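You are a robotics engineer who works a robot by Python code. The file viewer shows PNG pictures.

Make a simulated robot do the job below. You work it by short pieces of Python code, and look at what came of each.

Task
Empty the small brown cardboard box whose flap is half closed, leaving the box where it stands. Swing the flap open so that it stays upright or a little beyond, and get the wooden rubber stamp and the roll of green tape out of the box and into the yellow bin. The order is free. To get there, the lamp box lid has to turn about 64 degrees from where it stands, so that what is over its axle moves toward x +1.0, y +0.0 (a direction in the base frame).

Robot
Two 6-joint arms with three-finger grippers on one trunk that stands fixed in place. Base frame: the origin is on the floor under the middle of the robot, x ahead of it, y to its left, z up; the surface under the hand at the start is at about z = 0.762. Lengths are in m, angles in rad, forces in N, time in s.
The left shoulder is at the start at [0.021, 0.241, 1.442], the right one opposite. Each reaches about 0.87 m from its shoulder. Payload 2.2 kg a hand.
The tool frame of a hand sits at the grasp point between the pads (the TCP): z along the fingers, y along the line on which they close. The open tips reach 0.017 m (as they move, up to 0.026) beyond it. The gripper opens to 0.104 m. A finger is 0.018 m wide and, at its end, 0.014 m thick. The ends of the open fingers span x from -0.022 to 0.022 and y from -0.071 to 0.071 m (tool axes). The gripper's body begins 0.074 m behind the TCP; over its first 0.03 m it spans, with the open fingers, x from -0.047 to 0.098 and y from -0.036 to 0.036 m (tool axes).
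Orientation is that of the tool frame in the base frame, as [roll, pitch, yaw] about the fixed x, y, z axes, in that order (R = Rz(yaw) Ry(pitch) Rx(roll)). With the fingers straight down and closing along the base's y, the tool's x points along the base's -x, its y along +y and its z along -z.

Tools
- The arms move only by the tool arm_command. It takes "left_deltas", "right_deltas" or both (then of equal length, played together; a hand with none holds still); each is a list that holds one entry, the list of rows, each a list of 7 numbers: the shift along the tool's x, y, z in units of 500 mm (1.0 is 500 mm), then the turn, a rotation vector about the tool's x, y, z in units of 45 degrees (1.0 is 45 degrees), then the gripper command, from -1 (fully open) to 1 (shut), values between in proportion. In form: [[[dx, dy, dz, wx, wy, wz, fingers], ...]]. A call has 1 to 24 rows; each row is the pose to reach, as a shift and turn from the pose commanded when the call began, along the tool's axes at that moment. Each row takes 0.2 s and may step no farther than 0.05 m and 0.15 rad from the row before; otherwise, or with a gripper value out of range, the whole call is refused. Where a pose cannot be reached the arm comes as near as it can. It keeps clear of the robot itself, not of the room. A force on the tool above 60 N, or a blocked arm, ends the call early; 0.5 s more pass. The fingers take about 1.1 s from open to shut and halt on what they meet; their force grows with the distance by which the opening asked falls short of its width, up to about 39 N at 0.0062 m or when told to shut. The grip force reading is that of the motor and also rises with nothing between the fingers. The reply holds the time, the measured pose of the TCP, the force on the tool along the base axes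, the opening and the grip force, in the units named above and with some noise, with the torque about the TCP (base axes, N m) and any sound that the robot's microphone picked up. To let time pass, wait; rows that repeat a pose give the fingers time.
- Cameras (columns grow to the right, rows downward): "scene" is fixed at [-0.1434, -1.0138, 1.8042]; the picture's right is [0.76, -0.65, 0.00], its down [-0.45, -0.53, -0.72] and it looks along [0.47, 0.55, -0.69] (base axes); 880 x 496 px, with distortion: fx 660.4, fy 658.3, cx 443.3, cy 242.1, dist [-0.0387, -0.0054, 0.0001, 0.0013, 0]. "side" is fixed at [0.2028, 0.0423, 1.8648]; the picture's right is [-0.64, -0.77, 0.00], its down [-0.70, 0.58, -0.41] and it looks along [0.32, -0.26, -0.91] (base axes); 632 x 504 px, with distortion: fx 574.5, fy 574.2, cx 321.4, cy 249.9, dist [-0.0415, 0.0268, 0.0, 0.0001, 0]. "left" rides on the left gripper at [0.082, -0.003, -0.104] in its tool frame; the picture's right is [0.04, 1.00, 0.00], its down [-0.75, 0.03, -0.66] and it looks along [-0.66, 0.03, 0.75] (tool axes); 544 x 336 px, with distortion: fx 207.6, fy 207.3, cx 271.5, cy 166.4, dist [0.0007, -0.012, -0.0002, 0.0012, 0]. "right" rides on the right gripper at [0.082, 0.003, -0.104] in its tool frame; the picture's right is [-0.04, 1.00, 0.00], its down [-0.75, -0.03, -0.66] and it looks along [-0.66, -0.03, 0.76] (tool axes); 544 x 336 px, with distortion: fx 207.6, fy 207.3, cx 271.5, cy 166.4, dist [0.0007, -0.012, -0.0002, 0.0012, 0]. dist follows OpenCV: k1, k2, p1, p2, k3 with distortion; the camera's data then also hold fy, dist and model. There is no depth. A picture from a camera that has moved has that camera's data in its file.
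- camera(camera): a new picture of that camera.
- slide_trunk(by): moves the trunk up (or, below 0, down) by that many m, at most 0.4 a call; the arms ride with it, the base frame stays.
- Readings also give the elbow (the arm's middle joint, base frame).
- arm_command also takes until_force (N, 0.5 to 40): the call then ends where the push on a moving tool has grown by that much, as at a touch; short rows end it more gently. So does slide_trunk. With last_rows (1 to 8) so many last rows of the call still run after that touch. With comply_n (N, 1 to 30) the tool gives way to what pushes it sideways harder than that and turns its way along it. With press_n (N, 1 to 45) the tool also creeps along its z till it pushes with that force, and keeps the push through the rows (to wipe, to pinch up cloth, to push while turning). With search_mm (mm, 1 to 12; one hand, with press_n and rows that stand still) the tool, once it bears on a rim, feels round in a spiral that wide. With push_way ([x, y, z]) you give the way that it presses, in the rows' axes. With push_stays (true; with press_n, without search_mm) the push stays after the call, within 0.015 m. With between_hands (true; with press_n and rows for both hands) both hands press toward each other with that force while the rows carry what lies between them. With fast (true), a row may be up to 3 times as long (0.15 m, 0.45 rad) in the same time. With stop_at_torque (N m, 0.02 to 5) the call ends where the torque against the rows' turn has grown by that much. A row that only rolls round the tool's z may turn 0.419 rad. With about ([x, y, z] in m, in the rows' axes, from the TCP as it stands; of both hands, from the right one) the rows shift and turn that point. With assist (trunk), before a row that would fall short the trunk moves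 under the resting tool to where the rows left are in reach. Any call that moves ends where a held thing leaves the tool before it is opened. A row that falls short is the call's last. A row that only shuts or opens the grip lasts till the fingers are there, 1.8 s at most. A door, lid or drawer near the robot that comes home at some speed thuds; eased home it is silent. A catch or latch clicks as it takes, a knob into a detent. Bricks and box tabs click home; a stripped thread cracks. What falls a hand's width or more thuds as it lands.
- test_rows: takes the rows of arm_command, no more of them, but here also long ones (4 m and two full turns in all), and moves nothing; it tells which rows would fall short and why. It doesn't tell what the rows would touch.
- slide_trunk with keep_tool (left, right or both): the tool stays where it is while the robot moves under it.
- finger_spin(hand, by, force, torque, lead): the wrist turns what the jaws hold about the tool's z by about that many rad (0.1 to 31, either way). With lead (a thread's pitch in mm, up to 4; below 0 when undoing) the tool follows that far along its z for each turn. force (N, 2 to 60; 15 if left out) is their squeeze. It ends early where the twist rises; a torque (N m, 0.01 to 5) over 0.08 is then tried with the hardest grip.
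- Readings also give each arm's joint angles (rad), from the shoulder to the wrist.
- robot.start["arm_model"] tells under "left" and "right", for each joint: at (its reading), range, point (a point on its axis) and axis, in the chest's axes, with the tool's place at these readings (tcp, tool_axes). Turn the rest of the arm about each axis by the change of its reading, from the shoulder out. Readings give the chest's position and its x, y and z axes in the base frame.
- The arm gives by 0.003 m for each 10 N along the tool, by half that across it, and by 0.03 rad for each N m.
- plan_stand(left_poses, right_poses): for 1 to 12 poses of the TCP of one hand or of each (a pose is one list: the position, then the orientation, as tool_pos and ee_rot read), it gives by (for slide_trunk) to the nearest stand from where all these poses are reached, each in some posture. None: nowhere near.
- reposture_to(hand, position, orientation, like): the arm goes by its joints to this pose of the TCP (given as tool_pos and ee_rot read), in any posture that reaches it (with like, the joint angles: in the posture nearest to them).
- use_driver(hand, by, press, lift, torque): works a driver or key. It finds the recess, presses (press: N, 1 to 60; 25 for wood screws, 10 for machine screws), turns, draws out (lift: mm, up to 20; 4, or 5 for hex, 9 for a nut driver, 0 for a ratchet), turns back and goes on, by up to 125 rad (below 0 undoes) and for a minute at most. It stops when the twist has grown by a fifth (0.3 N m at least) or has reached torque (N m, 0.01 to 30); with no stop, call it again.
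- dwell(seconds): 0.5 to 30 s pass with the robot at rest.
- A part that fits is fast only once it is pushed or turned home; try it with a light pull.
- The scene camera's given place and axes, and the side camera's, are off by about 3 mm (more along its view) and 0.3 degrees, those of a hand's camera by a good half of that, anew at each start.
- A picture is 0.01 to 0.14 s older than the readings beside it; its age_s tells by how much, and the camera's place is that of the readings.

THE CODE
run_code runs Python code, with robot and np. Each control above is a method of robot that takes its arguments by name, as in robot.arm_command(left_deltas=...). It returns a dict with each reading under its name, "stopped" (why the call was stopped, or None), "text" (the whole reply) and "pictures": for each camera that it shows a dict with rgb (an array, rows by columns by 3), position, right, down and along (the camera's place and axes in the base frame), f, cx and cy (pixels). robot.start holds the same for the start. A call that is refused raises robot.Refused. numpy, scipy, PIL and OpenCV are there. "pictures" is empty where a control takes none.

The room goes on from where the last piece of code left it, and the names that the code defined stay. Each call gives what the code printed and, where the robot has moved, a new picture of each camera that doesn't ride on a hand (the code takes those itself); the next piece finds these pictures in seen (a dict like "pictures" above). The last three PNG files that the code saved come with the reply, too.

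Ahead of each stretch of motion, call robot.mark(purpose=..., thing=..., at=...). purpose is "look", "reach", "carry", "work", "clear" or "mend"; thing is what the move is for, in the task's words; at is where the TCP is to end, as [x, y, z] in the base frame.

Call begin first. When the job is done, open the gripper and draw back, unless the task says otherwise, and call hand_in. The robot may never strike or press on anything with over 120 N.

Request:
begin()

```text
The code runs in /workdir/runs/start0.
time: 0.0
left_tool_pos: [0.5008, 0.2402, 0.9889]
left_ee_rot: [-3.14, 0.0, -3.141]
left_contact_force: [-0.1, -0.9, -0.4]
left_torque: [-0.04, 0.01, 0.0]
left_gripper_width: 0.104
left_grasp_force: 0.0
left_joint angles: [0.421, 0.0, 0.0, 1.436, 0.0, -1.855, 0.0]
left_elbow: [0.1894, 0.2426, 1.1387]
right_tool_pos: [0.3608, -0.511, 1.2066]
right_ee_rot: [-3.14, 0.001, -3.141]
right_contact_force: [-0.3, 0.5, 0.3]
right_torque: [-0.01, -0.01, 0.0]
right_gripper_width: 0.1039
right_grasp_force: 0.1
right_joint angles: [-0.049, 1.55, 0.0, 1.901, 1.534, -1.529, 0.33]
right_elbow: [0.0496, -0.581, 1.4343]
trunk travel left (down, up): [-0.634, 0.108]
chest position: [0.001, -0.0004, 1.4416]
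chest axes: [[1.0, 0.0, -0.0027], [0.0, 1.0, 0.0002], [0.0027, -0.0002, 1.0]]
at 0 s; pictures: scene, side
```

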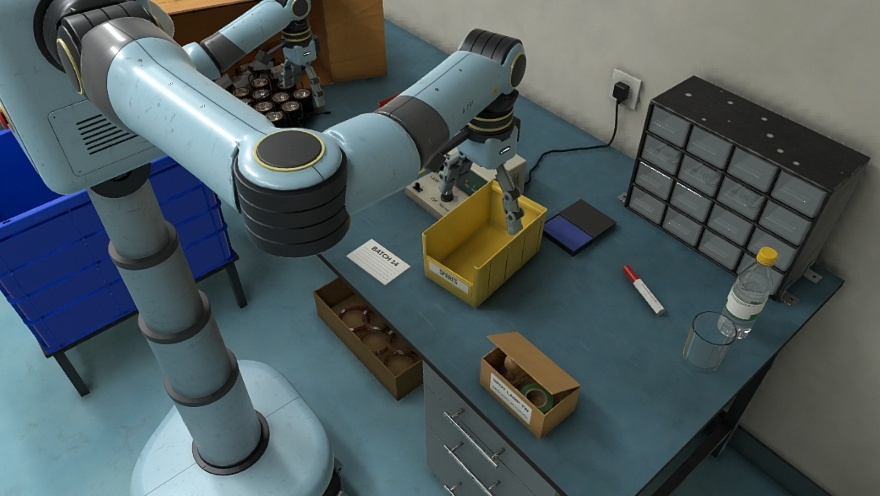

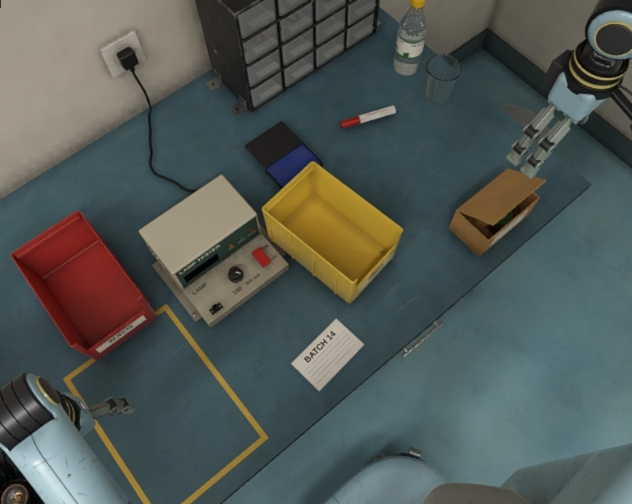

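```python
import cv2, json
from PIL import Image
print(robot.start.keys())
P = robot.start['pictures']
for k,v in P.items():
    print(k, {a:(b if a!='rgb' else b.shape) for a,b in v.items()})
print(robot.start['arm_model'])
def crop(rgb, x0,y0,x1,y1,s,name):
    im = Image.fromarray(rgb[y0:y1,x0:x1]).resize(((x1-x0)*s,(y1-y0)*s), Image.BICUBIC)
    im.save(name)
crop(P['scene']['rgb'],460,315,600,450,7,'a.png')
crop(P['side']['rgb'],435,150,565,270,7,'b.png')
r = robot.camera(camera='right')
print(r['text'])
pr = r['pictures']['right']
print({a:(b if a!='rgb' else b.shape) for a,b in pr.items()})
crop(pr['rgb'],0,0,544,336,2,'c.png')
```

```text
dict_keys(['stopped', 'text', 'time', 'left_tool_pos', 'left_ee_rot', 'left_contact_force', 'left_torque', 'left_gripper_width', 'left_grasp_force', 'left_joint angles', 'left_elbow', 'right_tool_pos', 'right_ee_rot', 'right_contact_force', 'right_torque', 'right_gripper_width', 'right_grasp_force', 'right_joint angles', 'right_elbow', 'trunk travel left (down, up)', 'chest position', 'chest axes', 'pictures', 'arm_model'])
scene {'position': array([-0.1434, -1.0138,  1.8042]), 'right': array([ 0.7604, -0.6494,  0.    ]), 'down': array([-0.4504, -0.5274, -0.7204]), 'along': array([ 0.4678,  0.5478, -0.6936]), 'f': 660.4, 'cx': 443.3, 'cy': 242.1, 'fy': 658.3, 'dist': array([-0.0387, -0.0054,  0.0001,  0.0013,  0.    ]), 'model': 'radial', 'age_s': 0.115, 'rgb': (496, 880, 3)}
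right {'position': array([ 0.2793, -0.5075,  1.3095]), 'right': array([ 4.040e-02,  9.992e-01, -1.000e-04]), 'down': array([ 0.7555, -0.0304,  0.6545]), 'along': array([ 0.6539, -0.0266, -0.7561]), 'f': 207.6, 'cx': 271.5, 'cy': 166.4, 'fy': 207.3, 'dist': array([ 0.0007, -0.012 , -0.0002,  0.0012,  0.    ]), 'model': 'radial', 'age_s': 0.03, 'rgb': (336, 544, 3)}
left {'position': array([0.4189, 0.24  , 1.0929]), 'right': array([-4.130e-02,  9.992e-01,  9.000e-04]), 'down': array([0.7546, 0.0306, 0.6555]), 'along': array([ 0.6549,  0.0277, -0.7552]), 'f': 207.6, 'cx': 271.5, 'cy': 166.4, 'fy': 207.3, 'dist': array([ 0.0007, -0.012 , -0.0002,  0.0012,  0.    ]), 'model': 'radial', 'age_s': 0.02, 'rgb': (336, 544, 3)}
side {'position': array([0.2028, 0.0423, 1.8648]), 'right': array([-0.6411, -0.7674,  0.    ]), 'down': array([-0.6991,  0.584 , -0.4126]), 'along': array([ 0.3166, -0.2645, -0.9109]), 'f': 574.5, 'cx': 321.4, 'cy': 249.9, 'fy': 574.2, 'dist': array([-0.0415,  0.0268,  0.    ,  0.0001,  0.    ]), 'model': 'radial', 'age_s': 0.073, 'rgb': (504, 632, 3)}
{'left': {'at': [0.42097, 0.0, 0.0, 1.43728, 0.0, -1.85581, 0.00017], 'range': [[-1.15192, 2.96706], [-0.40143, 2.56563], [0.0, 0.0], [0.03491, 2.51327], [-2.86234, 2.86234], [-2.00713, 2.00713], [-3.00197, 3.00197]], 'point': [[0.0195, 0.1704, 0.0002], [0.0195, 0.2414, 0.0002], [0.0616, 0.2414, -0.0937], [0.1877, 0.2414, -0.3005], [0.2935, 0.2414, -0.3009], [0.5001, 0.2414, -0.2398], [0.5002, 0.2414, -0.2948]], 'axis': [[0.0, -1.0, 0.0002], [0.9126, 0.0001, 0.409], [0.0, 0.0, 0.0], [0.0, -1.0, 0.0001], [-0.9589, 0.0, -0.2838], [0.0, -1.0, 0.0001], [-0.0027, 0.0001, 1.0]], 'slides': [False, False, False, False, False, False, False], 'tcp': [0.5006, 0.2414, -0.452], 'tool_axes': [[-1.0, -0.0001, -0.0027], [-0.0001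, 1.0, -0.0001], [0.0027, -0.0001, -1.0]]}, 'right': {'at': [-0.04957, 1.5502, 0.0, 1.90066, 1.53467, -1.52891, 0.33004], 'range': [[-1.15192, 2.96706], [-0.40143, 2.56563], [0.0, 0.0], [0.03491, 2.51327], [-2.86234, 2.86234], [-2.00713, 2.00713], [-3.00197, 3.00197]], 'point': [[0.0195, -0.17, 0.0003], [0.0195, -0.241, 0.0003], [0.0194, -0.3439, -0.0018], [0.0496, -0.5841, -0.0082], [0.1552, -0.58, -0.0133], [0.3589, -0.5103, -0.0219], [0.359, -0.5103, -0.0769]], 'axis': [[0.0, -1.0, 0.0002], [-0.9988, 0.0, 0.0492], [0.0, 0.0, 0.0], [0.0491, -0.0204, 0.9986], [0.9453, 0.3238, -0.0399], [0.3241, -0.946, 0.0009], [0.0022, -0.0002, -1.0]], 'slides': [False, False, False, False, False, False, False], 'tcp': [0.3593, -0.5103, -0.2341], 'tool_axes': [[-1.0, -0.0001, -0.0022], [-0.0001, 1.0, -0.0002], [0.0022, -0.0002, -1.0]]}}
taken
{'position': array([ 0.2793, -0.5075,  1.3095]), 'right': array([ 4.040e-02,  9.992e-01, -1.000e-04]), 'down': array([ 0.7555, -0.0304,  0.6545]), 'along': array([ 0.6539, -0.0266, -0.7561]), 'f': 207.6, 'cx': 271.5, 'cy': 166.4, 'fy': 207.3, 'dist': array([ 0.0007, -0.012 , -0.0002,  0.0012,  0.    ]), 'model': 'radial', 'age_s': 0.03, 'rgb': (336, 544, 3)}
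at 0 s; pictures: a.png, b.png, c.png
```

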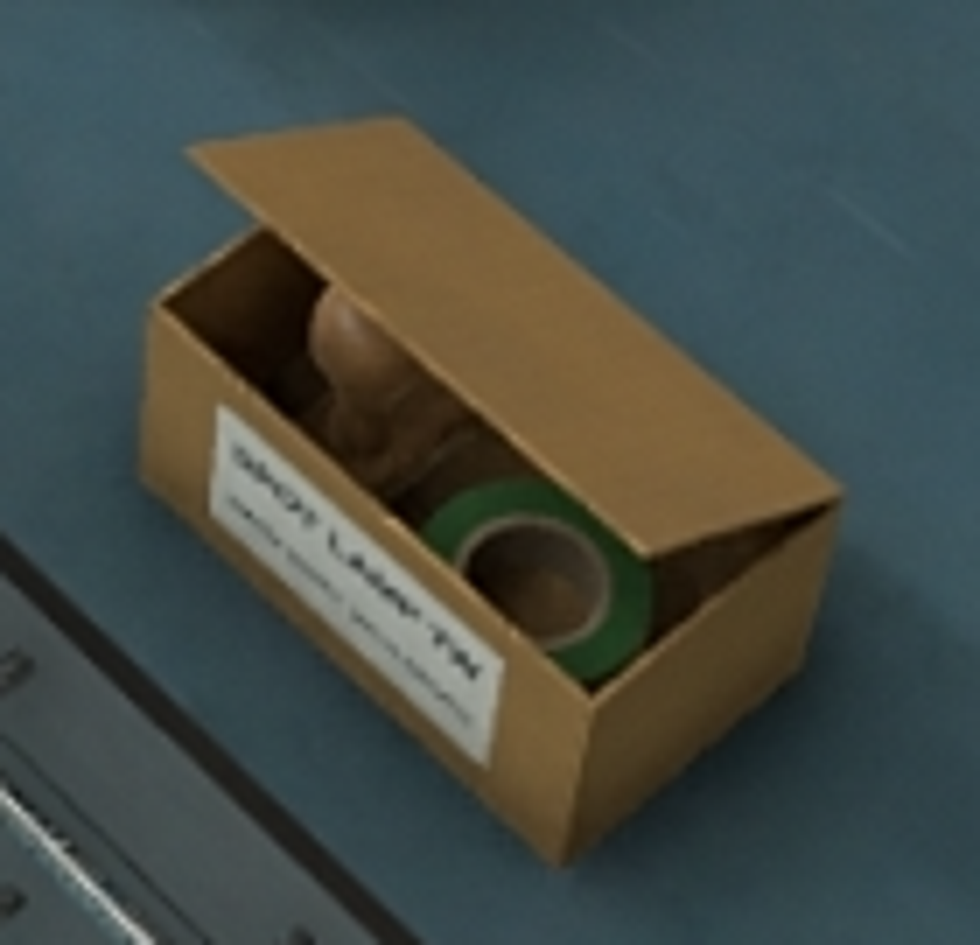

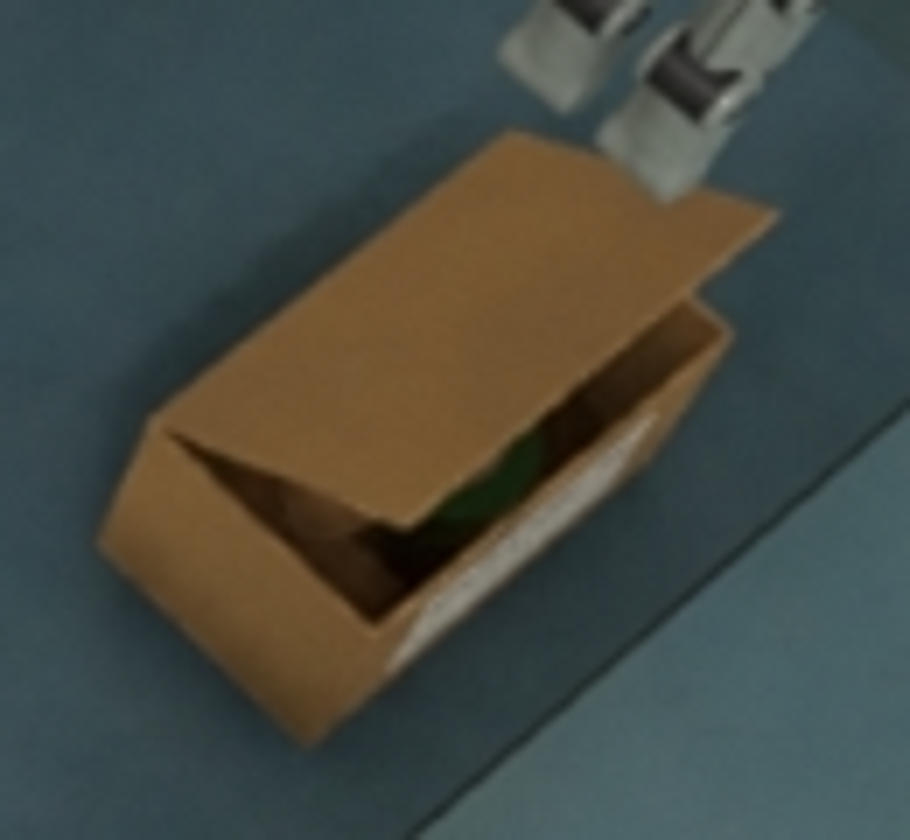

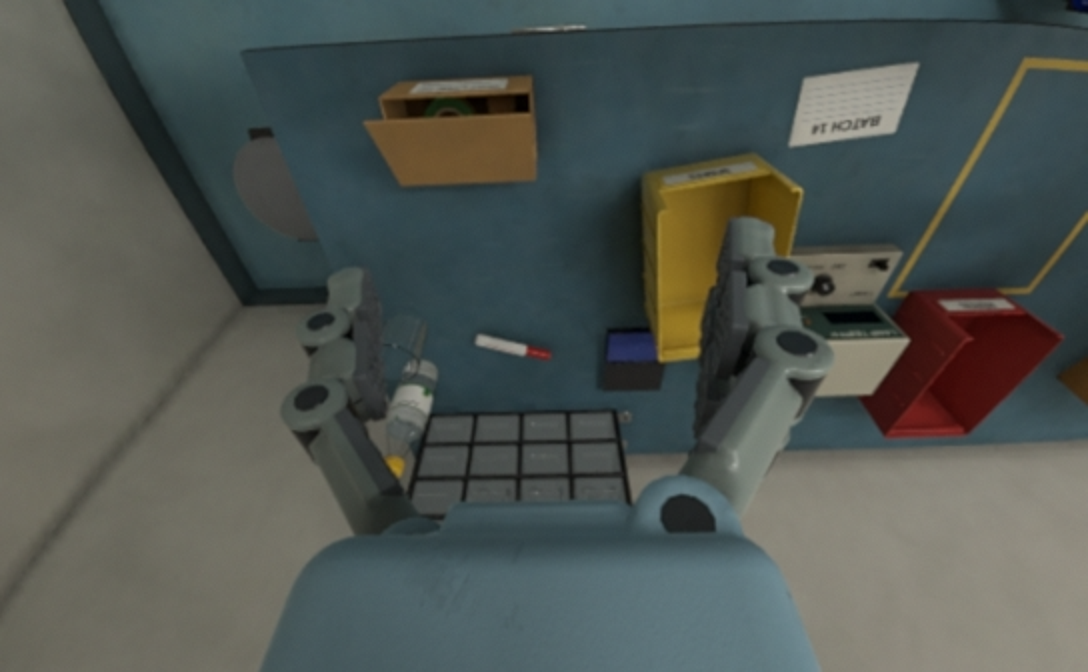

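```python
from scipy.spatial.transform import Rotation as Rot
def ray(c,u,v):
    K=np.array([[c['f'],0,c['cx']],[0,c.get('fy',c['f']),c['cy']],[0,0,1]])
    p=cv2.undistortPoints(np.array([[[u,v]]],float),K,np.array(c['dist']))[0,0]
    d=p[0]*c['right']+p[1]*c['down']+c['along']
    return np.array(c['position']),d/np.linalg.norm(d)
def proj(c,X):
    X=np.atleast_2d(np.array(X,float))-c['position']
    Xc=np.stack([X@c['right'],X@c['down'],X@c['along']],1)
    K=np.array([[c['f'],0,c['cx']],[0,c.get('fy',c['f']),c['cy']],[0,0,1]])
    return cv2.projectPoints(Xc,np.zeros(3),np.zeros(3),K,np.array(c['dist']))[0][:,0]
def tri(rs):
    A=np.zeros((3,3));b=np.zeros(3)
    for o,d in rs:
        M=np.eye(3)-np.outer(d,d);A+=M;b+=M@o
    X=np.linalg.solve(A,b)
    return X,[round(float(np.linalg.norm(np.cross(X-o,d))),4) for o,d in rs]
def onz(r,z):
    o,d=r; return o+d*(z-o[2])/d[2]
def cr(c,x0,y0,s):
    return lambda u,v: ray(c,x0+(u+.5)/s-.5,y0+(v+.5)/s-.5)
S=cr(P['scene'],460,315,7);D=cr(P['side'],435,150,7);H=cr(pr,0,0,2)
pts={'tip+':[S(187,151),D(408,530),H(534,113)],'tip-':[S(647,557),D(782,212),H(364,122)],
'hin+':[S(402,118),D(155,420),H(536,180)],'hin-':[S(843,490),D(512,130),H(402,186)],
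'ft+':[S(153,302),D(375,630),H(532,91)],'ft-':[S(592,702),D(733,333),H(379,98)],
'fb+':[S(138,478),D(310,748),H(532,76)],'fb-':[S(562,868),D(650,465),H(398,83)]}
np.set_printoptions(precision=4,suppress=True)
for k,v in pts.items(): print(k,*tri(v), tri(v[:2]))
print(onz(S(803,665),.762),onz(D(98,542),.762))
crop(P['scene']['rgb'],405,165,565,320,6,'a.png')
crop(P['side']['rgb'],250,150,415,315,6,'b.png')
crop(pr['rgb'],170,25,285,105,8,'c.png')
```

```text
tip+ [ 0.3727 -0.5216  0.8947] [0.0015, 0.002, 0.0017] (array([ 0.3721, -0.5226,  0.8948]), [0.0014, 0.0014])
tip- [ 0.3731 -0.677   0.8952] [0.0003, 0.0014, 0.0014] (array([ 0.3722, -0.6773,  0.8956]), [0.0006, 0.0006])
hin+ [ 0.4533 -0.523   0.8422] [0.0008, 0.0018, 0.001] (array([ 0.4527, -0.5229,  0.8421]), [0.0013, 0.0013])
hin- [ 0.4534 -0.6759  0.8427] [0.0003, 0.0014, 0.0011] (array([ 0.4528, -0.6759,  0.8426]), [0.0008, 0.0008])
ft+ [ 0.3652 -0.5229  0.8402] [0.0002, 0.0008, 0.001] (array([ 0.3646, -0.5231,  0.8403]), [0.0002, 0.0002])
ft- [ 0.3646 -0.6761  0.8401] [0.0002, 0.0014, 0.0013] (array([ 0.364 , -0.6757,  0.84  ]), [0.0008, 0.0008])
fb+ [ 0.364  -0.5233  0.7617] [0.0006, 0.0018, 0.002] (array([ 0.3631, -0.5227,  0.762 ]), [0.0009, 0.0009])
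fb- [ 0.3641 -0.6766  0.762 ] [0.0016, 0.0038, 0.0025] (array([ 0.3633, -0.6756,  0.7616]), [0.0026, 0.0026])
[ 0.4553 -0.6765  0.762 ] [ 0.4523 -0.5225  0.762 ]
at 0 s; pictures: a.png, b.png, c.png
```

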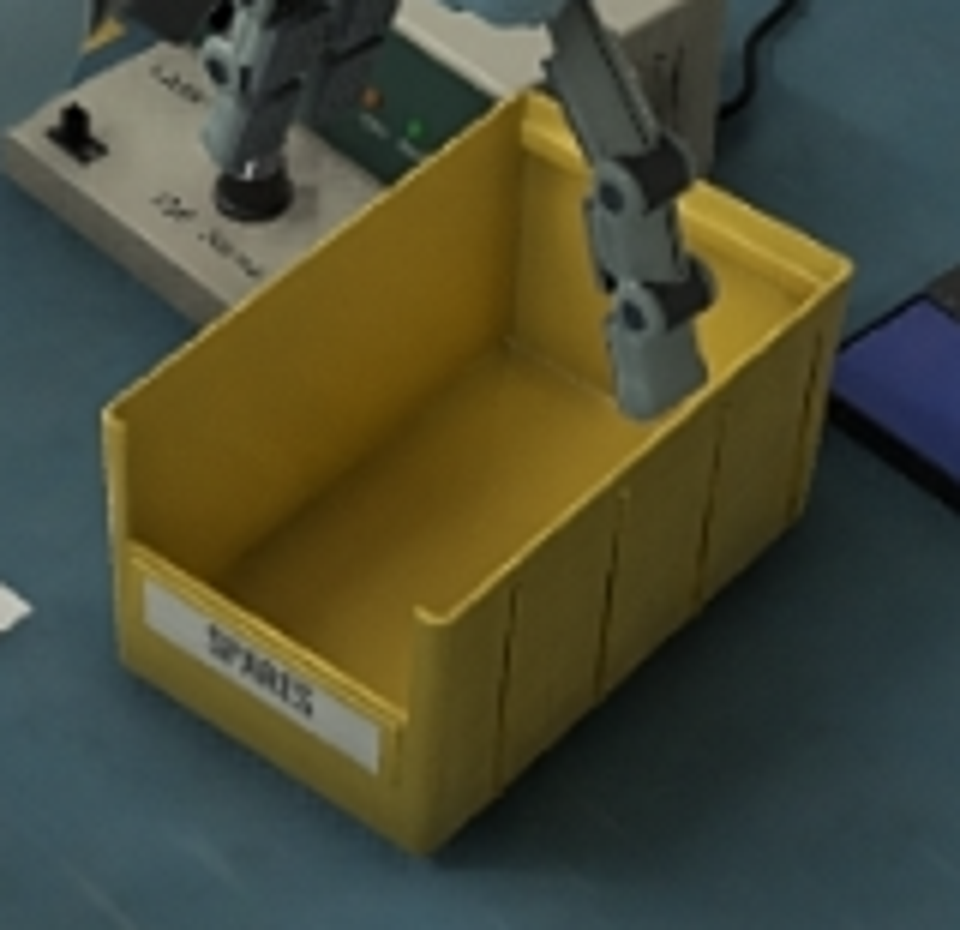

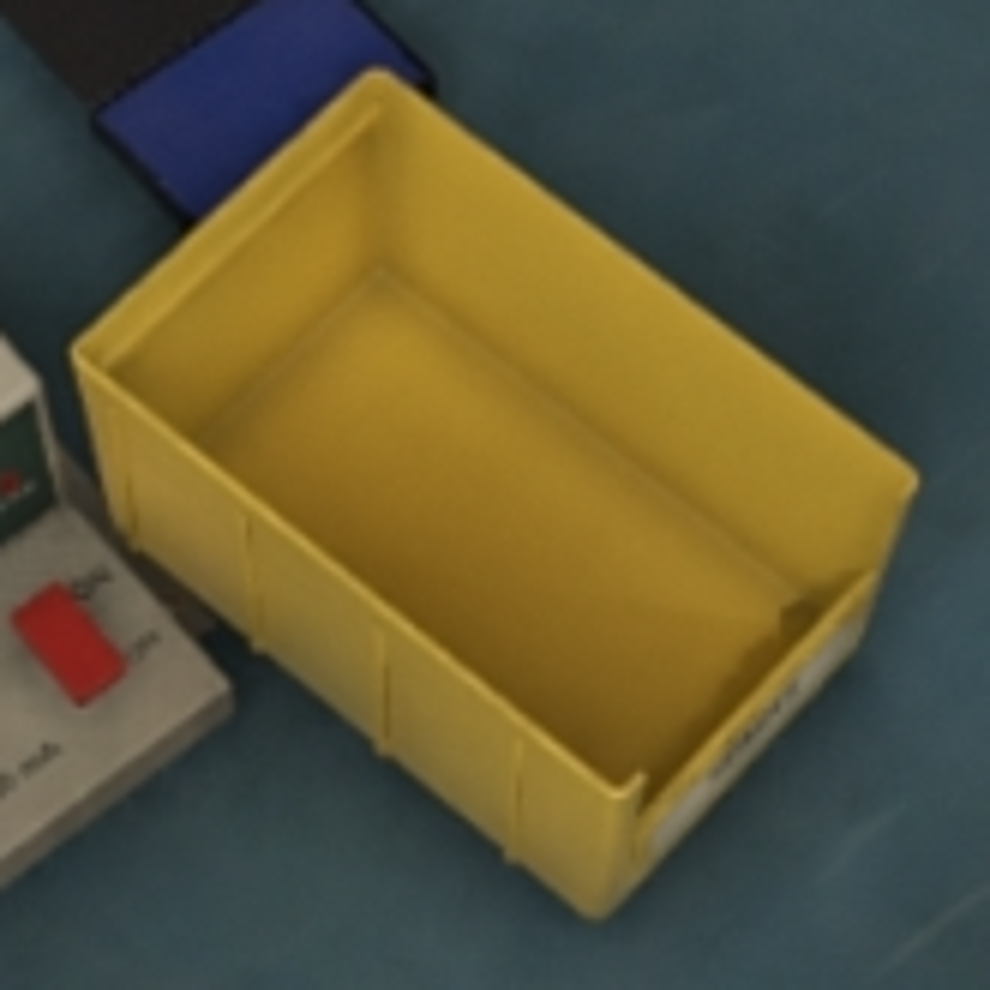

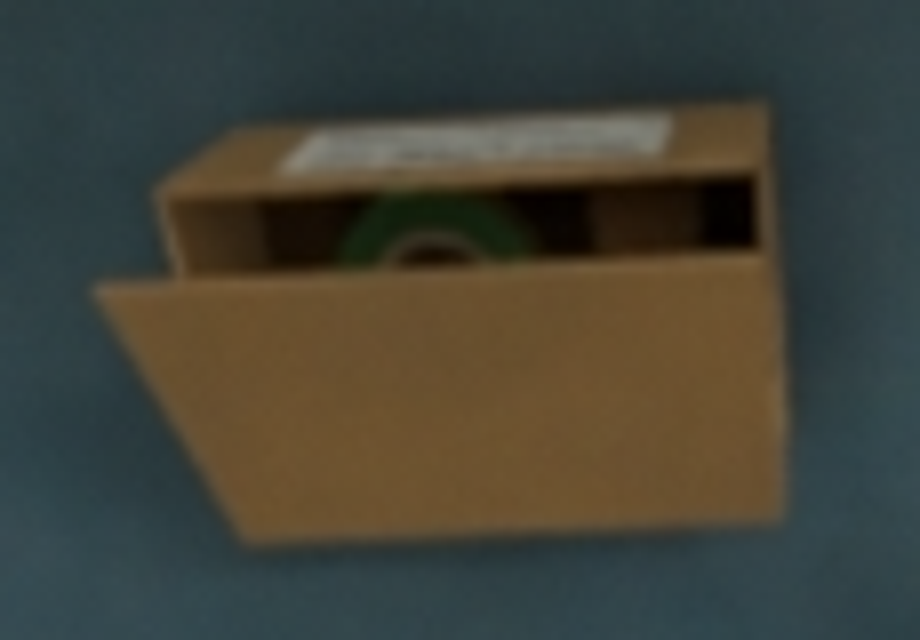

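```python
S2=cr(P['scene'],405,165,6);D2=cr(P['side'],250,150,6)
for k,v in {'f+':[S2(108,412),D2(615,797)],'f-':[S2(440,622),D2(918,478)],'b-':[S2(853,265),D2(378,66)],'b+':[S2(528,88),D2(72,348)],'fb+':[S2(122,665),D2(597,922)]}.items(): print(k,*tri(v))
print('floor', onz(S2(510,342),.765), onz(D2(383,272),.765))
for z in (.78,.79,.80,.81):
    print(z,'tape c',onz(S(535,580),z),'outer',onz(S(657,600),z),onz(S(530,477),z),onz(S(420,535),z),'inner',onz(S(612,590),z),onz(S(458,570),z))
H2=cr(pr,170,25,8)
for z in (.78,.79,.80,.81):
    print(z,onz(H2(340,262),z),onz(H2(540,255),z),onz(H2(437,230),z),onz(H2(437,195),z))
print(tri([S(350,325),D(320,505)]))
crop(P['scene']['rgb'],420,90,550,245,6,'a.png')
crop(P['side']['rgb'],490,40,632,190,6,'b.png')
crop(P['left']['rgb'],0,0,544,336,2,'c.png')
```

```text
f+ [ 0.4579 -0.2431  0.888 ] [0.0014, 0.0014]
f- [ 0.4776 -0.388   0.8872] [0.0008, 0.0008]
b- [ 0.7059 -0.3546  0.8879] [0.0008, 0.0008]
b+ [ 0.6853 -0.21    0.8905] [0.0011, 0.0011]
fb+ [ 0.4599 -0.2449  0.7633] [0.001, 0.001]
floor [ 0.6852 -0.2106  0.765 ] [ 0.6982 -0.3487  0.765 ]
0.78 tape c [ 0.4116 -0.6206  0.78  ] outer [ 0.431  -0.6451  0.78  ] [ 0.4334 -0.5978  0.78  ] [ 0.3988 -0.5917  0.78  ] inner [ 0.4244 -0.6355  0.78  ] [ 0.3987 -0.6056  0.78  ]
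0.79 tape c [ 0.4062 -0.6244  0.79  ] outer [ 0.4254 -0.6487  0.79  ] [ 0.4278 -0.6019  0.79  ] [ 0.3935 -0.5958  0.79  ] inner [ 0.4189 -0.6392  0.79  ] [ 0.3934 -0.6096  0.79  ]
0.8 tape c [ 0.4008 -0.6283  0.8   ] outer [ 0.4198 -0.6523  0.8   ] [ 0.4221 -0.606   0.8   ] [ 0.3882 -0.6     0.8   ] inner [ 0.4133 -0.6429  0.8   ] [ 0.3881 -0.6135  0.8   ]
0.81 tape c [ 0.3953 -0.6321  0.81  ] outer [ 0.4142 -0.6559  0.81  ] [ 0.4165 -0.61    0.81  ] [ 0.3829 -0.6041  0.81  ] inner [ 0.4078 -0.6466  0.81  ] [ 0.3828 -0.6175  0.81  ]
0.78 [ 0.3967 -0.6506  0.78  ] [ 0.3973 -0.5923  0.78  ] [ 0.3896 -0.6209  0.78  ] [ 0.3807 -0.6192  0.78  ]
0.79 [ 0.3945 -0.6479  0.79  ] [ 0.3951 -0.5907  0.79  ] [ 0.3875 -0.6188  0.79  ] [ 0.3788 -0.6171  0.79  ]
0.8 [ 0.3922 -0.6452  0.8   ] [ 0.3929 -0.5891  0.8   ] [ 0.3854 -0.6166  0.8   ] [ 0.3768 -0.615   0.8   ]
0.81 [ 0.39   -0.6425  0.81  ] [ 0.3906 -0.5875  0.81  ] [ 0.3833 -0.6145  0.81  ] [ 0.3749 -0.6129  0.81  ]
(array([ 0.4071, -0.5516,  0.8211]), [0.0015, 0.0015])
at 0 s; pictures: a.png, b.png, c.png
```

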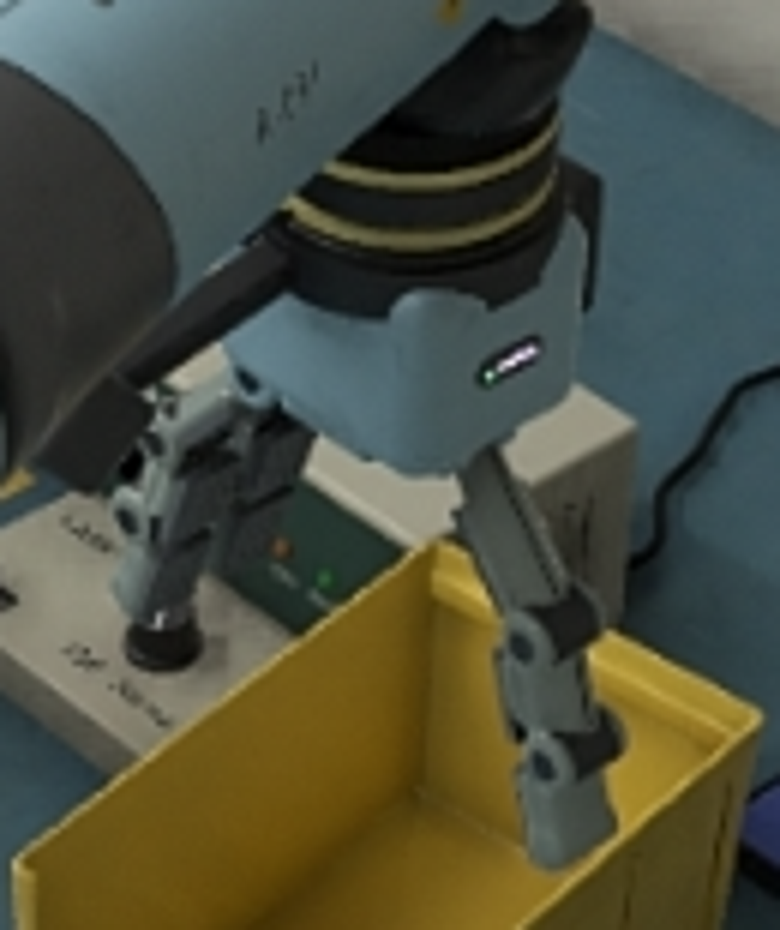

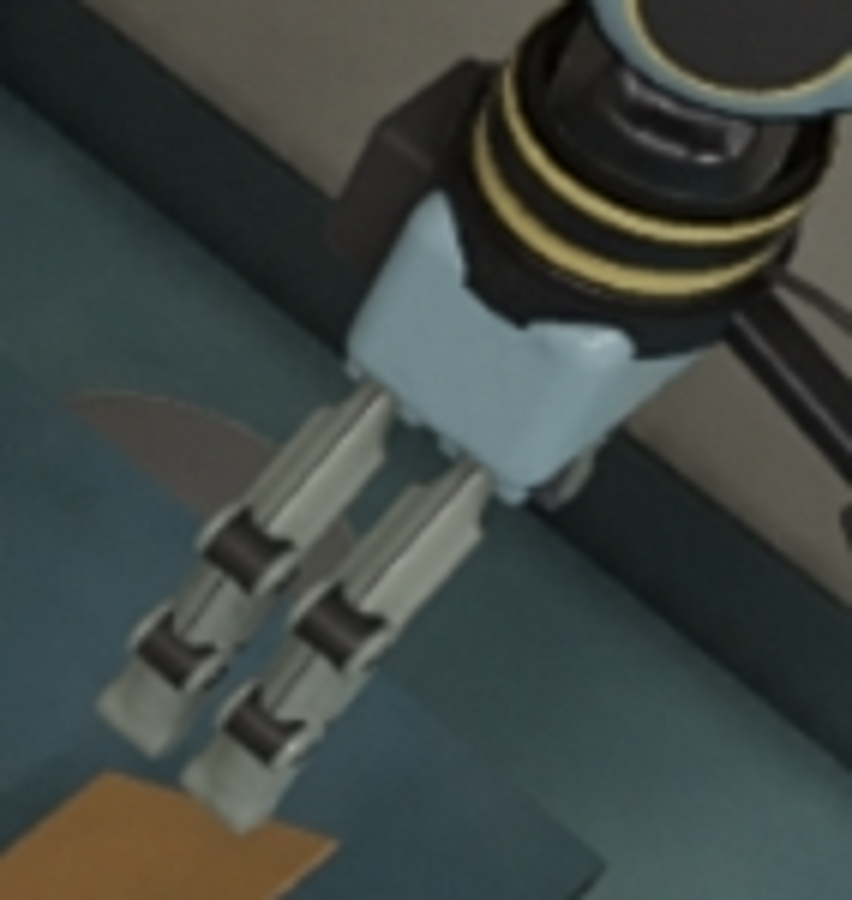

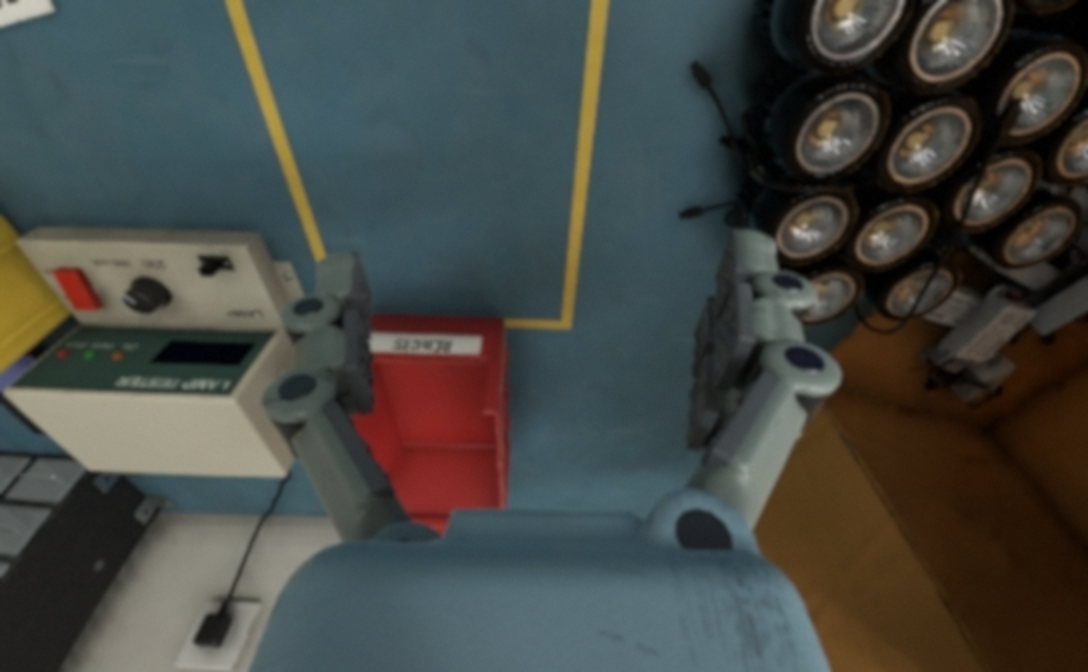

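```python
from scipy.optimize import least_squares
R0=np.diag([-1.,1.,-1.])
def Rt(tilt=0,yaw=0,roll=0):
    # tilt: fingers lean toward +x ; yaw about the tool's own axis (as seen from above, ccw); roll: fingers lean toward +y
    return Rot.from_euler('x',roll,degrees=True).as_matrix()@Rot.from_euler('y',-tilt,degrees=True).as_matrix()@Rot.from_euler('z',yaw,degrees=True).as_matrix()@R0
def pose6(p,R): return list(map(float,p))+list(map(float,Rot.from_matrix(R).as_euler('xyz')))
AM=robot.start['arm_model']['right']
def fk(q,chest=np.array([0.001,-0.0004,1.4416])):
    R=np.eye(3);t=np.zeros(3);js=[]
    for i in range(7):
        a=np.array(AM['axis'][i]);p=np.array(AM['point'][i])
        js.append(R@p+t+chest)
        if np.linalg.norm(a)<.5: continue
        Ri=Rot.from_rotvec(a/np.linalg.norm(a)*(q[i]-AM['at'][i])).as_matrix()
        t=t+R@(p-Ri@p);R=R@Ri
    return R@np.array(AM['tcp'])+t+chest,R@np.array(AM['tool_axes']).T,js
idx=[0,1,3,4,5,6]
def ik(p,R,dz,q0=None):
    q0=np.array(AM['at'] if q0 is None else q0,float)
    ch=np.array([0.001,-0.0004,1.4416+dz])
    def f(x):
        q=q0.copy();q[idx]=x;pp,RR,_=fk(q,ch)
        return np.r_[pp-p,.2*Rot.from_matrix(RR.T@R).as_rotvec()]
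    rg=np.array(AM['range'])[idx]
    s=least_squares(f,q0[idx],bounds=(rg[:,0],rg[:,1]))
    q=q0.copy();q[idx]=s.x
    return q,np.linalg.norm(s.fun),fk(q,ch)[2][3]
poses={'flap0':([.349,-.62,.87],Rt(35)),'flap1':([.445,-.62,.94],Rt(3)),'stamp':([.407,-.552,.825],Rt(0)),'stamp90':([.407,-.552,.825],Rt(0,90)),'stamp-90':([.407,-.552,.825],Rt(0,-90)),'tape':([.408,-.598,.788],Rt(5)),'bin1':([.63,-.292,.825],Rt(0,8)),'bin2':([.56,-.302,.79],Rt(5,8)),'binup':([.63,-.292,.98],Rt(0,8))}
print(robot.plan_stand(right_poses=[pose6(*v) for v in poses.values()])['text'])
for dz in (-.12,-.16,-.2,-.25):
    print(dz)
    for k,v in poses.items(): print('  ',k,*ik(np.array(v[0]),v[1],dz))
# finger geometry, open
S3=cr(P['scene'],420,90,6);D3=cr(P['side'],490,40,6)
p0=np.array(robot.start['right_tool_pos']);Rr=Rot.from_euler('xyz',robot.start['right_ee_rot']).as_matrix()
for k,v in {'single j1':[S3(517,648),H(311,398)],'single j2':[S3(541,768),H(320,322)],'dbl j1':[S3(125,522),H(796,343)]}.items():
    X,e=tri(v);print(k,Rr.T@(X-p0),e)
```

```text
by: None
-0.12
   flap0 [-0.9319  1.571   0.      1.5549  2.0882 -0.0328 -0.5172] 0.00017295359860700283 [ 0.0387 -0.5846  1.2976]
   flap1 [ 0.4184  0.8636  0.      1.1585  0.793  -1.6562 -0.3106] 1.0265220620805439e-10 [ 0.139  -0.5023  1.1307]
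   stamp [ 0.2033  0.7158  0.      1.2455  0.6989 -1.5263 -0.2115] 3.8562972806039054e-09 [ 0.1027 -0.4666  1.0745]
   stamp90 [ 0.2032  0.7157  0.      1.2458  0.6989 -1.5264 -1.7821] 5.804723465496895e-09 [ 0.1027 -0.4666  1.0745]
   stamp-90 [ 0.203   0.7159  0.      1.2458  0.6992 -1.5263  1.3594] 8.707725395386984e-09 [ 0.1027 -0.4667  1.0745]
   tape [ 0.2338  0.7287  0.      1.018   0.7517 -1.3048 -0.3709] 7.797202191671566e-12 [ 0.1096 -0.47    1.08  ]
   bin1 [ 1.0405  0.0751  0.      0.1842  0.0403 -1.1971 -0.218 ] 0.00858982668210499 [ 0.3312 -0.2672  1.1752]
   bin2 [ 0.5605  0.1098  0.      0.9511  0.0989 -1.4279 -0.2039] 1.718887600062336e-13 [ 0.2278 -0.2791  1.0493]
   binup [ 0.9462  0.0884  0.      0.8611  0.0533 -1.8092 -0.1987] 2.0893043305800684e-13 [ 0.3157 -0.2717  1.1469]
-0.16
   flap0 [-0.8414  1.5709  0.      1.5237  2.0529 -0.1592 -0.4836] 0.030548749751812626 [ 0.0408 -0.5846  1.2593]
   flap1 [ 0.4419  0.9096  0.      1.2233  0.8333 -1.7356 -0.2759] 2.7325909583392263e-11 [ 0.1382 -0.5123  1.1045]
   stamp [ 0.19    0.7806  0.      1.3531  0.7636 -1.605  -0.1526] 9.828964591447028e-10 [ 0.0966 -0.4829  1.0483]
   stamp90 [ 0.1899  0.7806  0.      1.3534  0.7636 -1.605  -1.7232] 1.4168182887021672e-09 [ 0.0965 -0.4829  1.0483]
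   stamp-90 [ 0.1897  0.7808  0.      1.3534  0.7639 -1.6049  1.4183] 5.039098086209571e-09 [ 0.0965 -0.483   1.0483]
   tape [ 0.191   0.798   0.      1.1585  0.8102 -1.3869 -0.2961] 3.267958212458014e-14 [ 0.096  -0.4871  1.0525]
   bin1 [ 0.9938  0.0782  0.      0.4044  0.0434 -1.4001 -0.2125] 4.2037900515610833e-10 [ 0.3239 -0.2682  1.1209]
   bin2 [ 0.5473  0.1179  0.      1.0984  0.1057 -1.5616 -0.1931] 5.716464095315817e-09 [ 0.224  -0.2818  1.0068]
   binup [ 0.9802  0.0906  0.      0.9227  0.0535 -1.9047 -0.1973] 1.1349821882990198e-13 [ 0.3214 -0.2725  1.117 ]
-0.2
   flap0 [-0.6988  1.5709  0.      1.4775  1.9936 -0.3903 -0.4301] 0.05668807205725244 [ 0.0439 -0.5846  1.2224]
   flap1 [ 0.4839  0.9474  0.      1.2693  0.8634 -1.8156 -0.2511] 1.492832879861964e-14 [ 0.1408 -0.52    1.0788]
   stamp [ 0.1906  0.8471  0.      1.4407  0.8328 -1.6748 -0.0979] 1.068766742570302e-09 [ 0.0936 -0.4986  1.0246]
   stamp90 [ 0.1905  0.847   0.      1.4409  0.8328 -1.6749 -1.6685] 1.082274041194986e-15 [ 0.0935 -0.4986  1.0246]
   stamp-90 [ 0.1902  0.8473  0.      1.4409  0.8331 -1.6747  1.4731] 1.352807697587377e-08 [ 0.0935 -0.4986  1.0247]
   tape [ 0.165   0.8712  0.      1.2703  0.8758 -1.4551 -0.23  ] 3.1222604172825675e-09 [ 0.0869 -0.504   1.029 ]
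   bin1 [ 0.9338  0.0824  0.      0.6491  0.0491 -1.5848 -0.2052] 1.3801183490451914e-11 [ 0.3136 -0.2697  1.0631]
   bin2 [ 0.5535  0.1258  0.      1.2135  0.1131 -1.6826 -0.1837] 3.867697644005949e-09 [ 0.2255 -0.2845  0.9684]
   binup [ 1.0272  0.0921  0.      0.9597  0.0522 -1.9886 -0.1972] 3.908384822296345e-09 [ 0.3288 -0.273   1.0914]
-0.25
   flap0 [-0.4772  1.5708  0.      1.4365  1.8853 -0.7346 -0.3359] 0.07995656285357264 [ 0.0476 -0.5846  1.178 ]
   flap1 [ 0.564   0.978   0.      1.3025  0.8787 -1.9213 -0.2362] 6.422575230130317e-09 [ 0.1488 -0.526   1.0463]
   stamp [ 0.2105  0.9287  0.      1.5258  0.9217 -1.7546 -0.0366] 3.197375606696813e-09 [ 0.0933 -0.5163  0.9973]
   stamp90 [ 0.2104  0.9286  0.      1.526   0.9217 -1.7546 -1.6072] 1.3306045984317112e-11 [ 0.0933 -0.5162  0.9973]
   stamp-90 [ 0.2101  0.929   0.      1.526   0.922  -1.7544  1.5344] 5.871405290190604e-12 [ 0.0932 -0.5163  0.9974]
   tape [ 0.1513  0.9666  0.      1.3795  0.9652 -1.5262 -0.1573] 5.7421920934522617e-11 [ 0.0801 -0.5238  1.0038]
   bin1 [ 0.9331  0.0866  0.      0.8075  0.0524 -1.7425 -0.2003] 7.758971266164625e-13 [ 0.3134 -0.2711  1.013 ]
   bin2 [ 0.5821  0.135   0.      1.3247  0.1227 -1.8219 -0.1734] 1.4620932701628782e-08 [ 0.233  -0.2876  0.9247]
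   binup [ 1.1534  0.0908  0.      0.8508  0.0424 -2.0071 -0.2047] 0.015220089365956403 [ 0.3453 -0.2725  1.0813]
single j1 [ 0.0116 -0.0521 -0.0412] [0.0005, 0.0005]
single j2 [ 0.0111 -0.062  -0.0126] [0.0007, 0.0007]
dbl j1 [ 0.0549  0.0264 -0.0624] [0.0093, 0.0093]
at 0 s; pictures: scene, side
```

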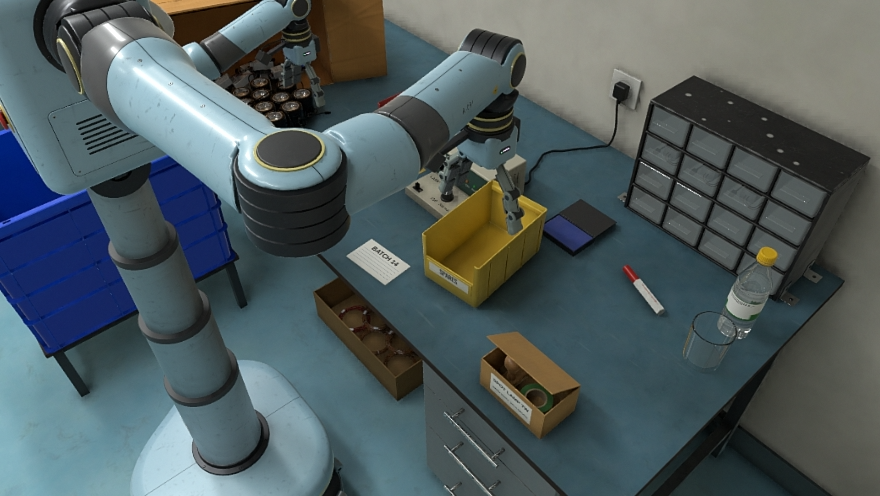

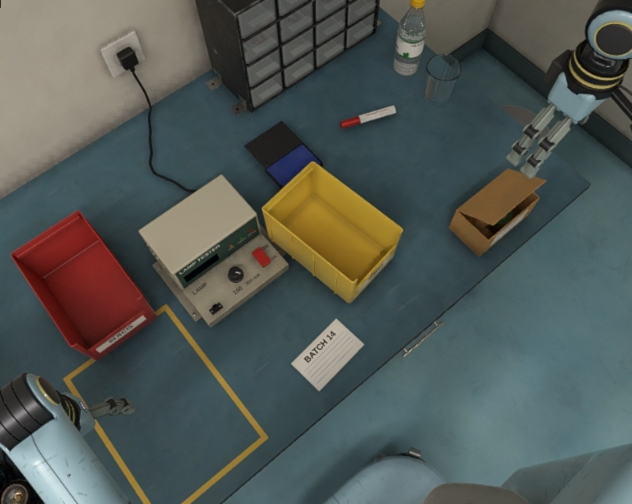

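```python
def G(w): return float(np.clip(1-2*w/0.104,-1,1))
last=robot.start
def cur():
    return np.array(last['right_tool_pos']),Rot.from_euler('xyz',last['right_ee_rot']).as_matrix()
def mkrows(path,base=None):
    p0,R0_=base if base is not None else cur()
    rows=[];pp,RR=p0,R0_
    for p,R,g in path:
        p=np.array(p,float)
        ds=np.linalg.norm(p-pp);da=Rot.from_matrix(RR.T@R).magnitude()
        assert ds<.0495 and da<.149,(ds,da)
        rows.append([*map(float,R0_.T@(p-p0)/.5),*map(float,Rot.from_matrix(R0_.T@R).as_rotvec()/(np.pi/4)),float(g)])
        pp,RR=p,R
    return [rows]
def show(r):
    print('t',r['time'],'stopped',r['stopped'])
    for k in ('right_tool_pos','right_ee_rot','right_contact_force','right_torque','right_gripper_width','right_grasp_force','right_joint angles','chest position','left_tool_pos'): print(' ',k,r.get(k))
    print([l for l in r['text'].split('\n') if not l.startswith(('left_','right_','chest','trunk','time'))])
def go(path,**kw):
    global last
    last=robot.arm_command(right_deltas=mkrows(path),**kw);show(last);return last
def ease(n,a=.25):
    t=np.linspace(0,1,1001);v=np.minimum(1,np.minimum(t,1-t)/a);v=np.sin(v*np.pi/2)
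    s=np.cumsum(v);s=(s-s[0])/(s[-1]-s[0])
    return np.interp(np.arange(1,n+1)/n,t,s)
def bez(cps,s):
    c=[np.array(x,float) for x in cps]
    while len(c)>1: c=[a+(b-a)*s for a,b in zip(c[:-1],c[1:])]
    return c[0]
def sm(s,a=0,b=1):
    u=np.clip((s-a)/(b-a),0,1);return u*u*(3-2*u)
HX,HZ=.453,.842
def flap_pose(th,tilt,y=-.612,r=.078,zt=.024):
    R=Rt(tilt);C=np.array([HX-r*np.cos(np.radians(th)),y,HZ+r*np.sin(np.radians(th))])
    return C-R@np.array([-.022,0,zt]),R
pf,Rf=flap_pose(18,30)
pre=pf-.04*Rf[:,2]
print(pf,pre)
st=p0+[0,0,-.09]
def appr(st):
    return [(bez([st,st+[.045,-.02,-.03],[.36,-.612,1.0],pre],s),Rt(30*sm(s,.25,1)),-1+(G(.038)+1)*sm(s,.05,.8)) for s in ease(12)]
q=np.array(AM['at']);q[1]=1.3
for p,R,g in appr(st):
    q,e,el=ik(p,R,-.09,np.minimum(q,[9,1.3,9,9,9,9,9]));print(p,q,round(e,4))
for th,ti in ((18,30),(35,28),(50,24),(65,18),(80,12),(100,5)):
    p,R=flap_pose(th,ti);q,e,el=ik(p,R,-.09,np.minimum(q,[9,1.3,9,9,9,9,9]));print(th,p,q,round(e,4))
```

```text
[ 0.3478 -0.612   0.8759] [ 0.3278 -0.612   0.9105]
[ 0.3642 -0.5127  1.1141] [ 0.0622  1.3989  0.      1.8812  1.4262 -1.6827  0.3077] 0.0
[ 0.3715 -0.5185  1.1062] [ 0.1274  1.2964  0.      1.8412  1.3396 -1.7666  0.2653] 0.0
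[ 0.3775 -0.5286  1.093 ] [ 0.1475  1.2391  0.      1.7906  1.2779 -1.7865  0.2127] 0.0
[ 0.3796 -0.5412  1.0763] [ 0.1195  1.2316  0.      1.7458  1.2555 -1.7412  0.1675] 0.0
[ 0.3779 -0.555   1.0571] [-0.0252  1.3381  0.      1.7321  1.3289 -1.5303  0.1571] 0.0
[ 0.3732 -0.5691  1.0357] [-0.3116  1.5708  0.      1.7165  1.5036 -1.1471  0.1604] 0.0054
[ 0.3661 -0.5825  1.0125] [-0.4009  1.5708  0.      1.6737  1.5037 -0.9973  0.1228] 0.0186
[ 0.3572 -0.5944  0.9878] [-0.5108  1.5708  0.      1.6294  1.5221 -0.8082  0.0759] 0.0297
[ 0.3473 -0.6039  0.9619] [-0.6443  1.5708  0.      1.5888  1.5699 -0.5771  0.01  ] 0.0349
[ 0.3374 -0.6099  0.9364] [-0.7842  1.5708  0.      1.5652  1.6431 -0.34   -0.0704] 0.0315
[ 0.3303 -0.6118  0.9174] [-0.8719  1.5708  0.      1.5637  1.6773 -0.2032 -0.1057] 0.0238
[ 0.3278 -0.612   0.9105] [-0.8969  1.5708  0.      1.5662  1.6688 -0.169  -0.0973] 0.0202
18 [ 0.3478 -0.612   0.8759] [-0.5803  1.2496  0.      1.5171  1.3544 -0.4531 -0.1168] 0.0
35 [ 0.3584 -0.612   0.8976] [-0.5889  1.3332  0.      1.5465  1.378  -0.4884 -0.0506] 0.0
50 [ 0.373  -0.612   0.9147] [-0.4551  1.303   0.      1.537   1.3427 -0.6889 -0.0514] 0.0
65 [ 0.3917 -0.612   0.9287] [-0.1978  1.1696  0.      1.4789  1.2198 -1.0255 -0.099 ] 0.0
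80 [ 0.4129 -0.612   0.9377] [ 0.0599  1.0205  0.      1.3747  1.0549 -1.3218 -0.1722] 0.0
100 [ 0.4425 -0.612   0.9408] [ 0.3481  0.8499  0.      1.1753  0.8123 -1.5635 -0.2936] 0.0
at 0 s; pictures: none, as the robot has not moved
```

```python
pre=pf-.035*Rf[:,2]
def appr(st):
    return [(bez([st,st+[.05,-.02,-.05],[.335,-.612,1.0],pre],s),Rt(30*sm(s,.3,1.0)),-1+(G(.038)+1)*sm(s,.05,.8)) for s in ease(13)]
q=np.array(AM['at']);q[1]=1.3
path=appr(p0)
for p,R,g in path:
    q,e,el=ik(p,R,0,np.minimum(q,[9,1.3,9,9,9,9,9]));print(p,q,round(e,4),p+R@[-.022,0,.024])
p2=[]
for th,ti in ((18,30),(35,28),(50,24),(65,18),(80,12),(100,5)):
    p,R=flap_pose(th,ti);q,e,el=ik(p,R,0,np.minimum(q,[9,1.3,9,9,9,9,9]));print(th,p,q,round(e,4));p2.append((p,R,G(.038)))
print(robot.test_rows(right_deltas=mkrows(path+p2))['text'])
```

```text
[ 0.364  -0.5124  1.2031] [ 0.0584  1.3996  0.      1.8821  1.4258 -1.679   0.3086] 0.0 [ 0.386  -0.5124  1.1791]
[ 0.3709 -0.5173  1.1917] [ 0.1154  1.2944  0.      1.8446  1.3351 -1.7563  0.268 ] 0.0 [ 0.3929 -0.5173  1.1677]
[ 0.3764 -0.526   1.1723] [ 0.1241  1.229   0.      1.7961  1.2639 -1.7674  0.2164] 0.0 [ 0.3984 -0.526   1.1483]
[ 0.3777 -0.5372  1.1474] [ 0.0954  1.1964  0.      1.7463  1.2177 -1.7292  0.1654] 0.0 [ 0.3997 -0.5372  1.1234]
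[ 0.3751 -0.5496  1.1192] [ 0.0325  1.1935  0.      1.7031  1.1994 -1.6414  0.1233] 0.0 [ 0.3973 -0.5496  1.0954]
[ 0.3696 -0.5626  1.0886] [-0.1081  1.2555  0.      1.6832  1.2391 -1.4343  0.1079] 0.0 [ 0.3931 -0.5626  1.066 ]
[ 0.3621 -0.5754  1.0564] [-0.3104  1.356   0.      1.6707  1.3095 -1.1342  0.1077] 0.0 [ 0.3874 -0.5754  1.0359]
[ 0.3537 -0.5873  1.0234] [-0.5128  1.4321  0.      1.6474  1.3609 -0.8193  0.1038] 0.0 [ 0.381  -0.5873  1.0057]
[ 0.3453 -0.5976  0.9906] [-0.5788  1.3654  0.      1.6015  1.3256 -0.6433  0.0499] 0.0 [ 0.3743 -0.5976  0.9758]
[ 0.3379 -0.6056  0.9588] [-0.5557  1.2311  0.      1.5307  1.292  -0.5577 -0.0717] 0.0 [ 0.3681 -0.6056  0.9466]
[ 0.3328 -0.6104  0.9309] [-0.5061  1.1111  0.      1.4496  1.3008 -0.5186 -0.2207] 0.0 [ 0.3637 -0.6104  0.9205]
[ 0.3307 -0.6119  0.9125] [-0.4606  1.0373  0.      1.3895  1.3101 -0.5176 -0.3195] 0.0 [ 0.3617 -0.6119  0.9026]
[ 0.3303 -0.612   0.9062] [-0.4424  1.0133  0.      1.3684  1.3091 -0.5235 -0.3485] 0.0 [ 0.3613 -0.612   0.8964]
18 [ 0.3478 -0.612   0.8759] [-0.2767  0.8782  0.      1.217   1.2661 -0.5971 -0.4943] 0.0
35 [ 0.3584 -0.612   0.8976] [-0.2688  0.922   0.      1.2736  1.2099 -0.6677 -0.3866] 0.0
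50 [ 0.373  -0.612   0.9147] [-0.1956  0.9316  0.      1.285   1.1355 -0.809  -0.3182] 0.0
65 [ 0.3917 -0.612   0.9287] [-0.0489  0.8964  0.      1.2415  1.031  -1.0187 -0.3012] 0.0
80 [ 0.4129 -0.612   0.9377] [ 0.134   0.8273  0.      1.139   0.9009 -1.2127 -0.3352] 0.0
100 [ 0.4425 -0.612   0.9408] [ 0.3929  0.7202  0.      0.909   0.6975 -1.3667 -0.4267] 0.0
right hand would fall short: row 10, 11, 12, 13, 14, 15, 16, 17, 18, 19 (row 10: joint 1 at its end (1 is at the shoulder); short by 0.012 m and 0.035 rad; another posture of the arm reaches the last pose; with assist the robot looks for a place from which the rows are in reach)
at 0 s; pictures: scene, side
```

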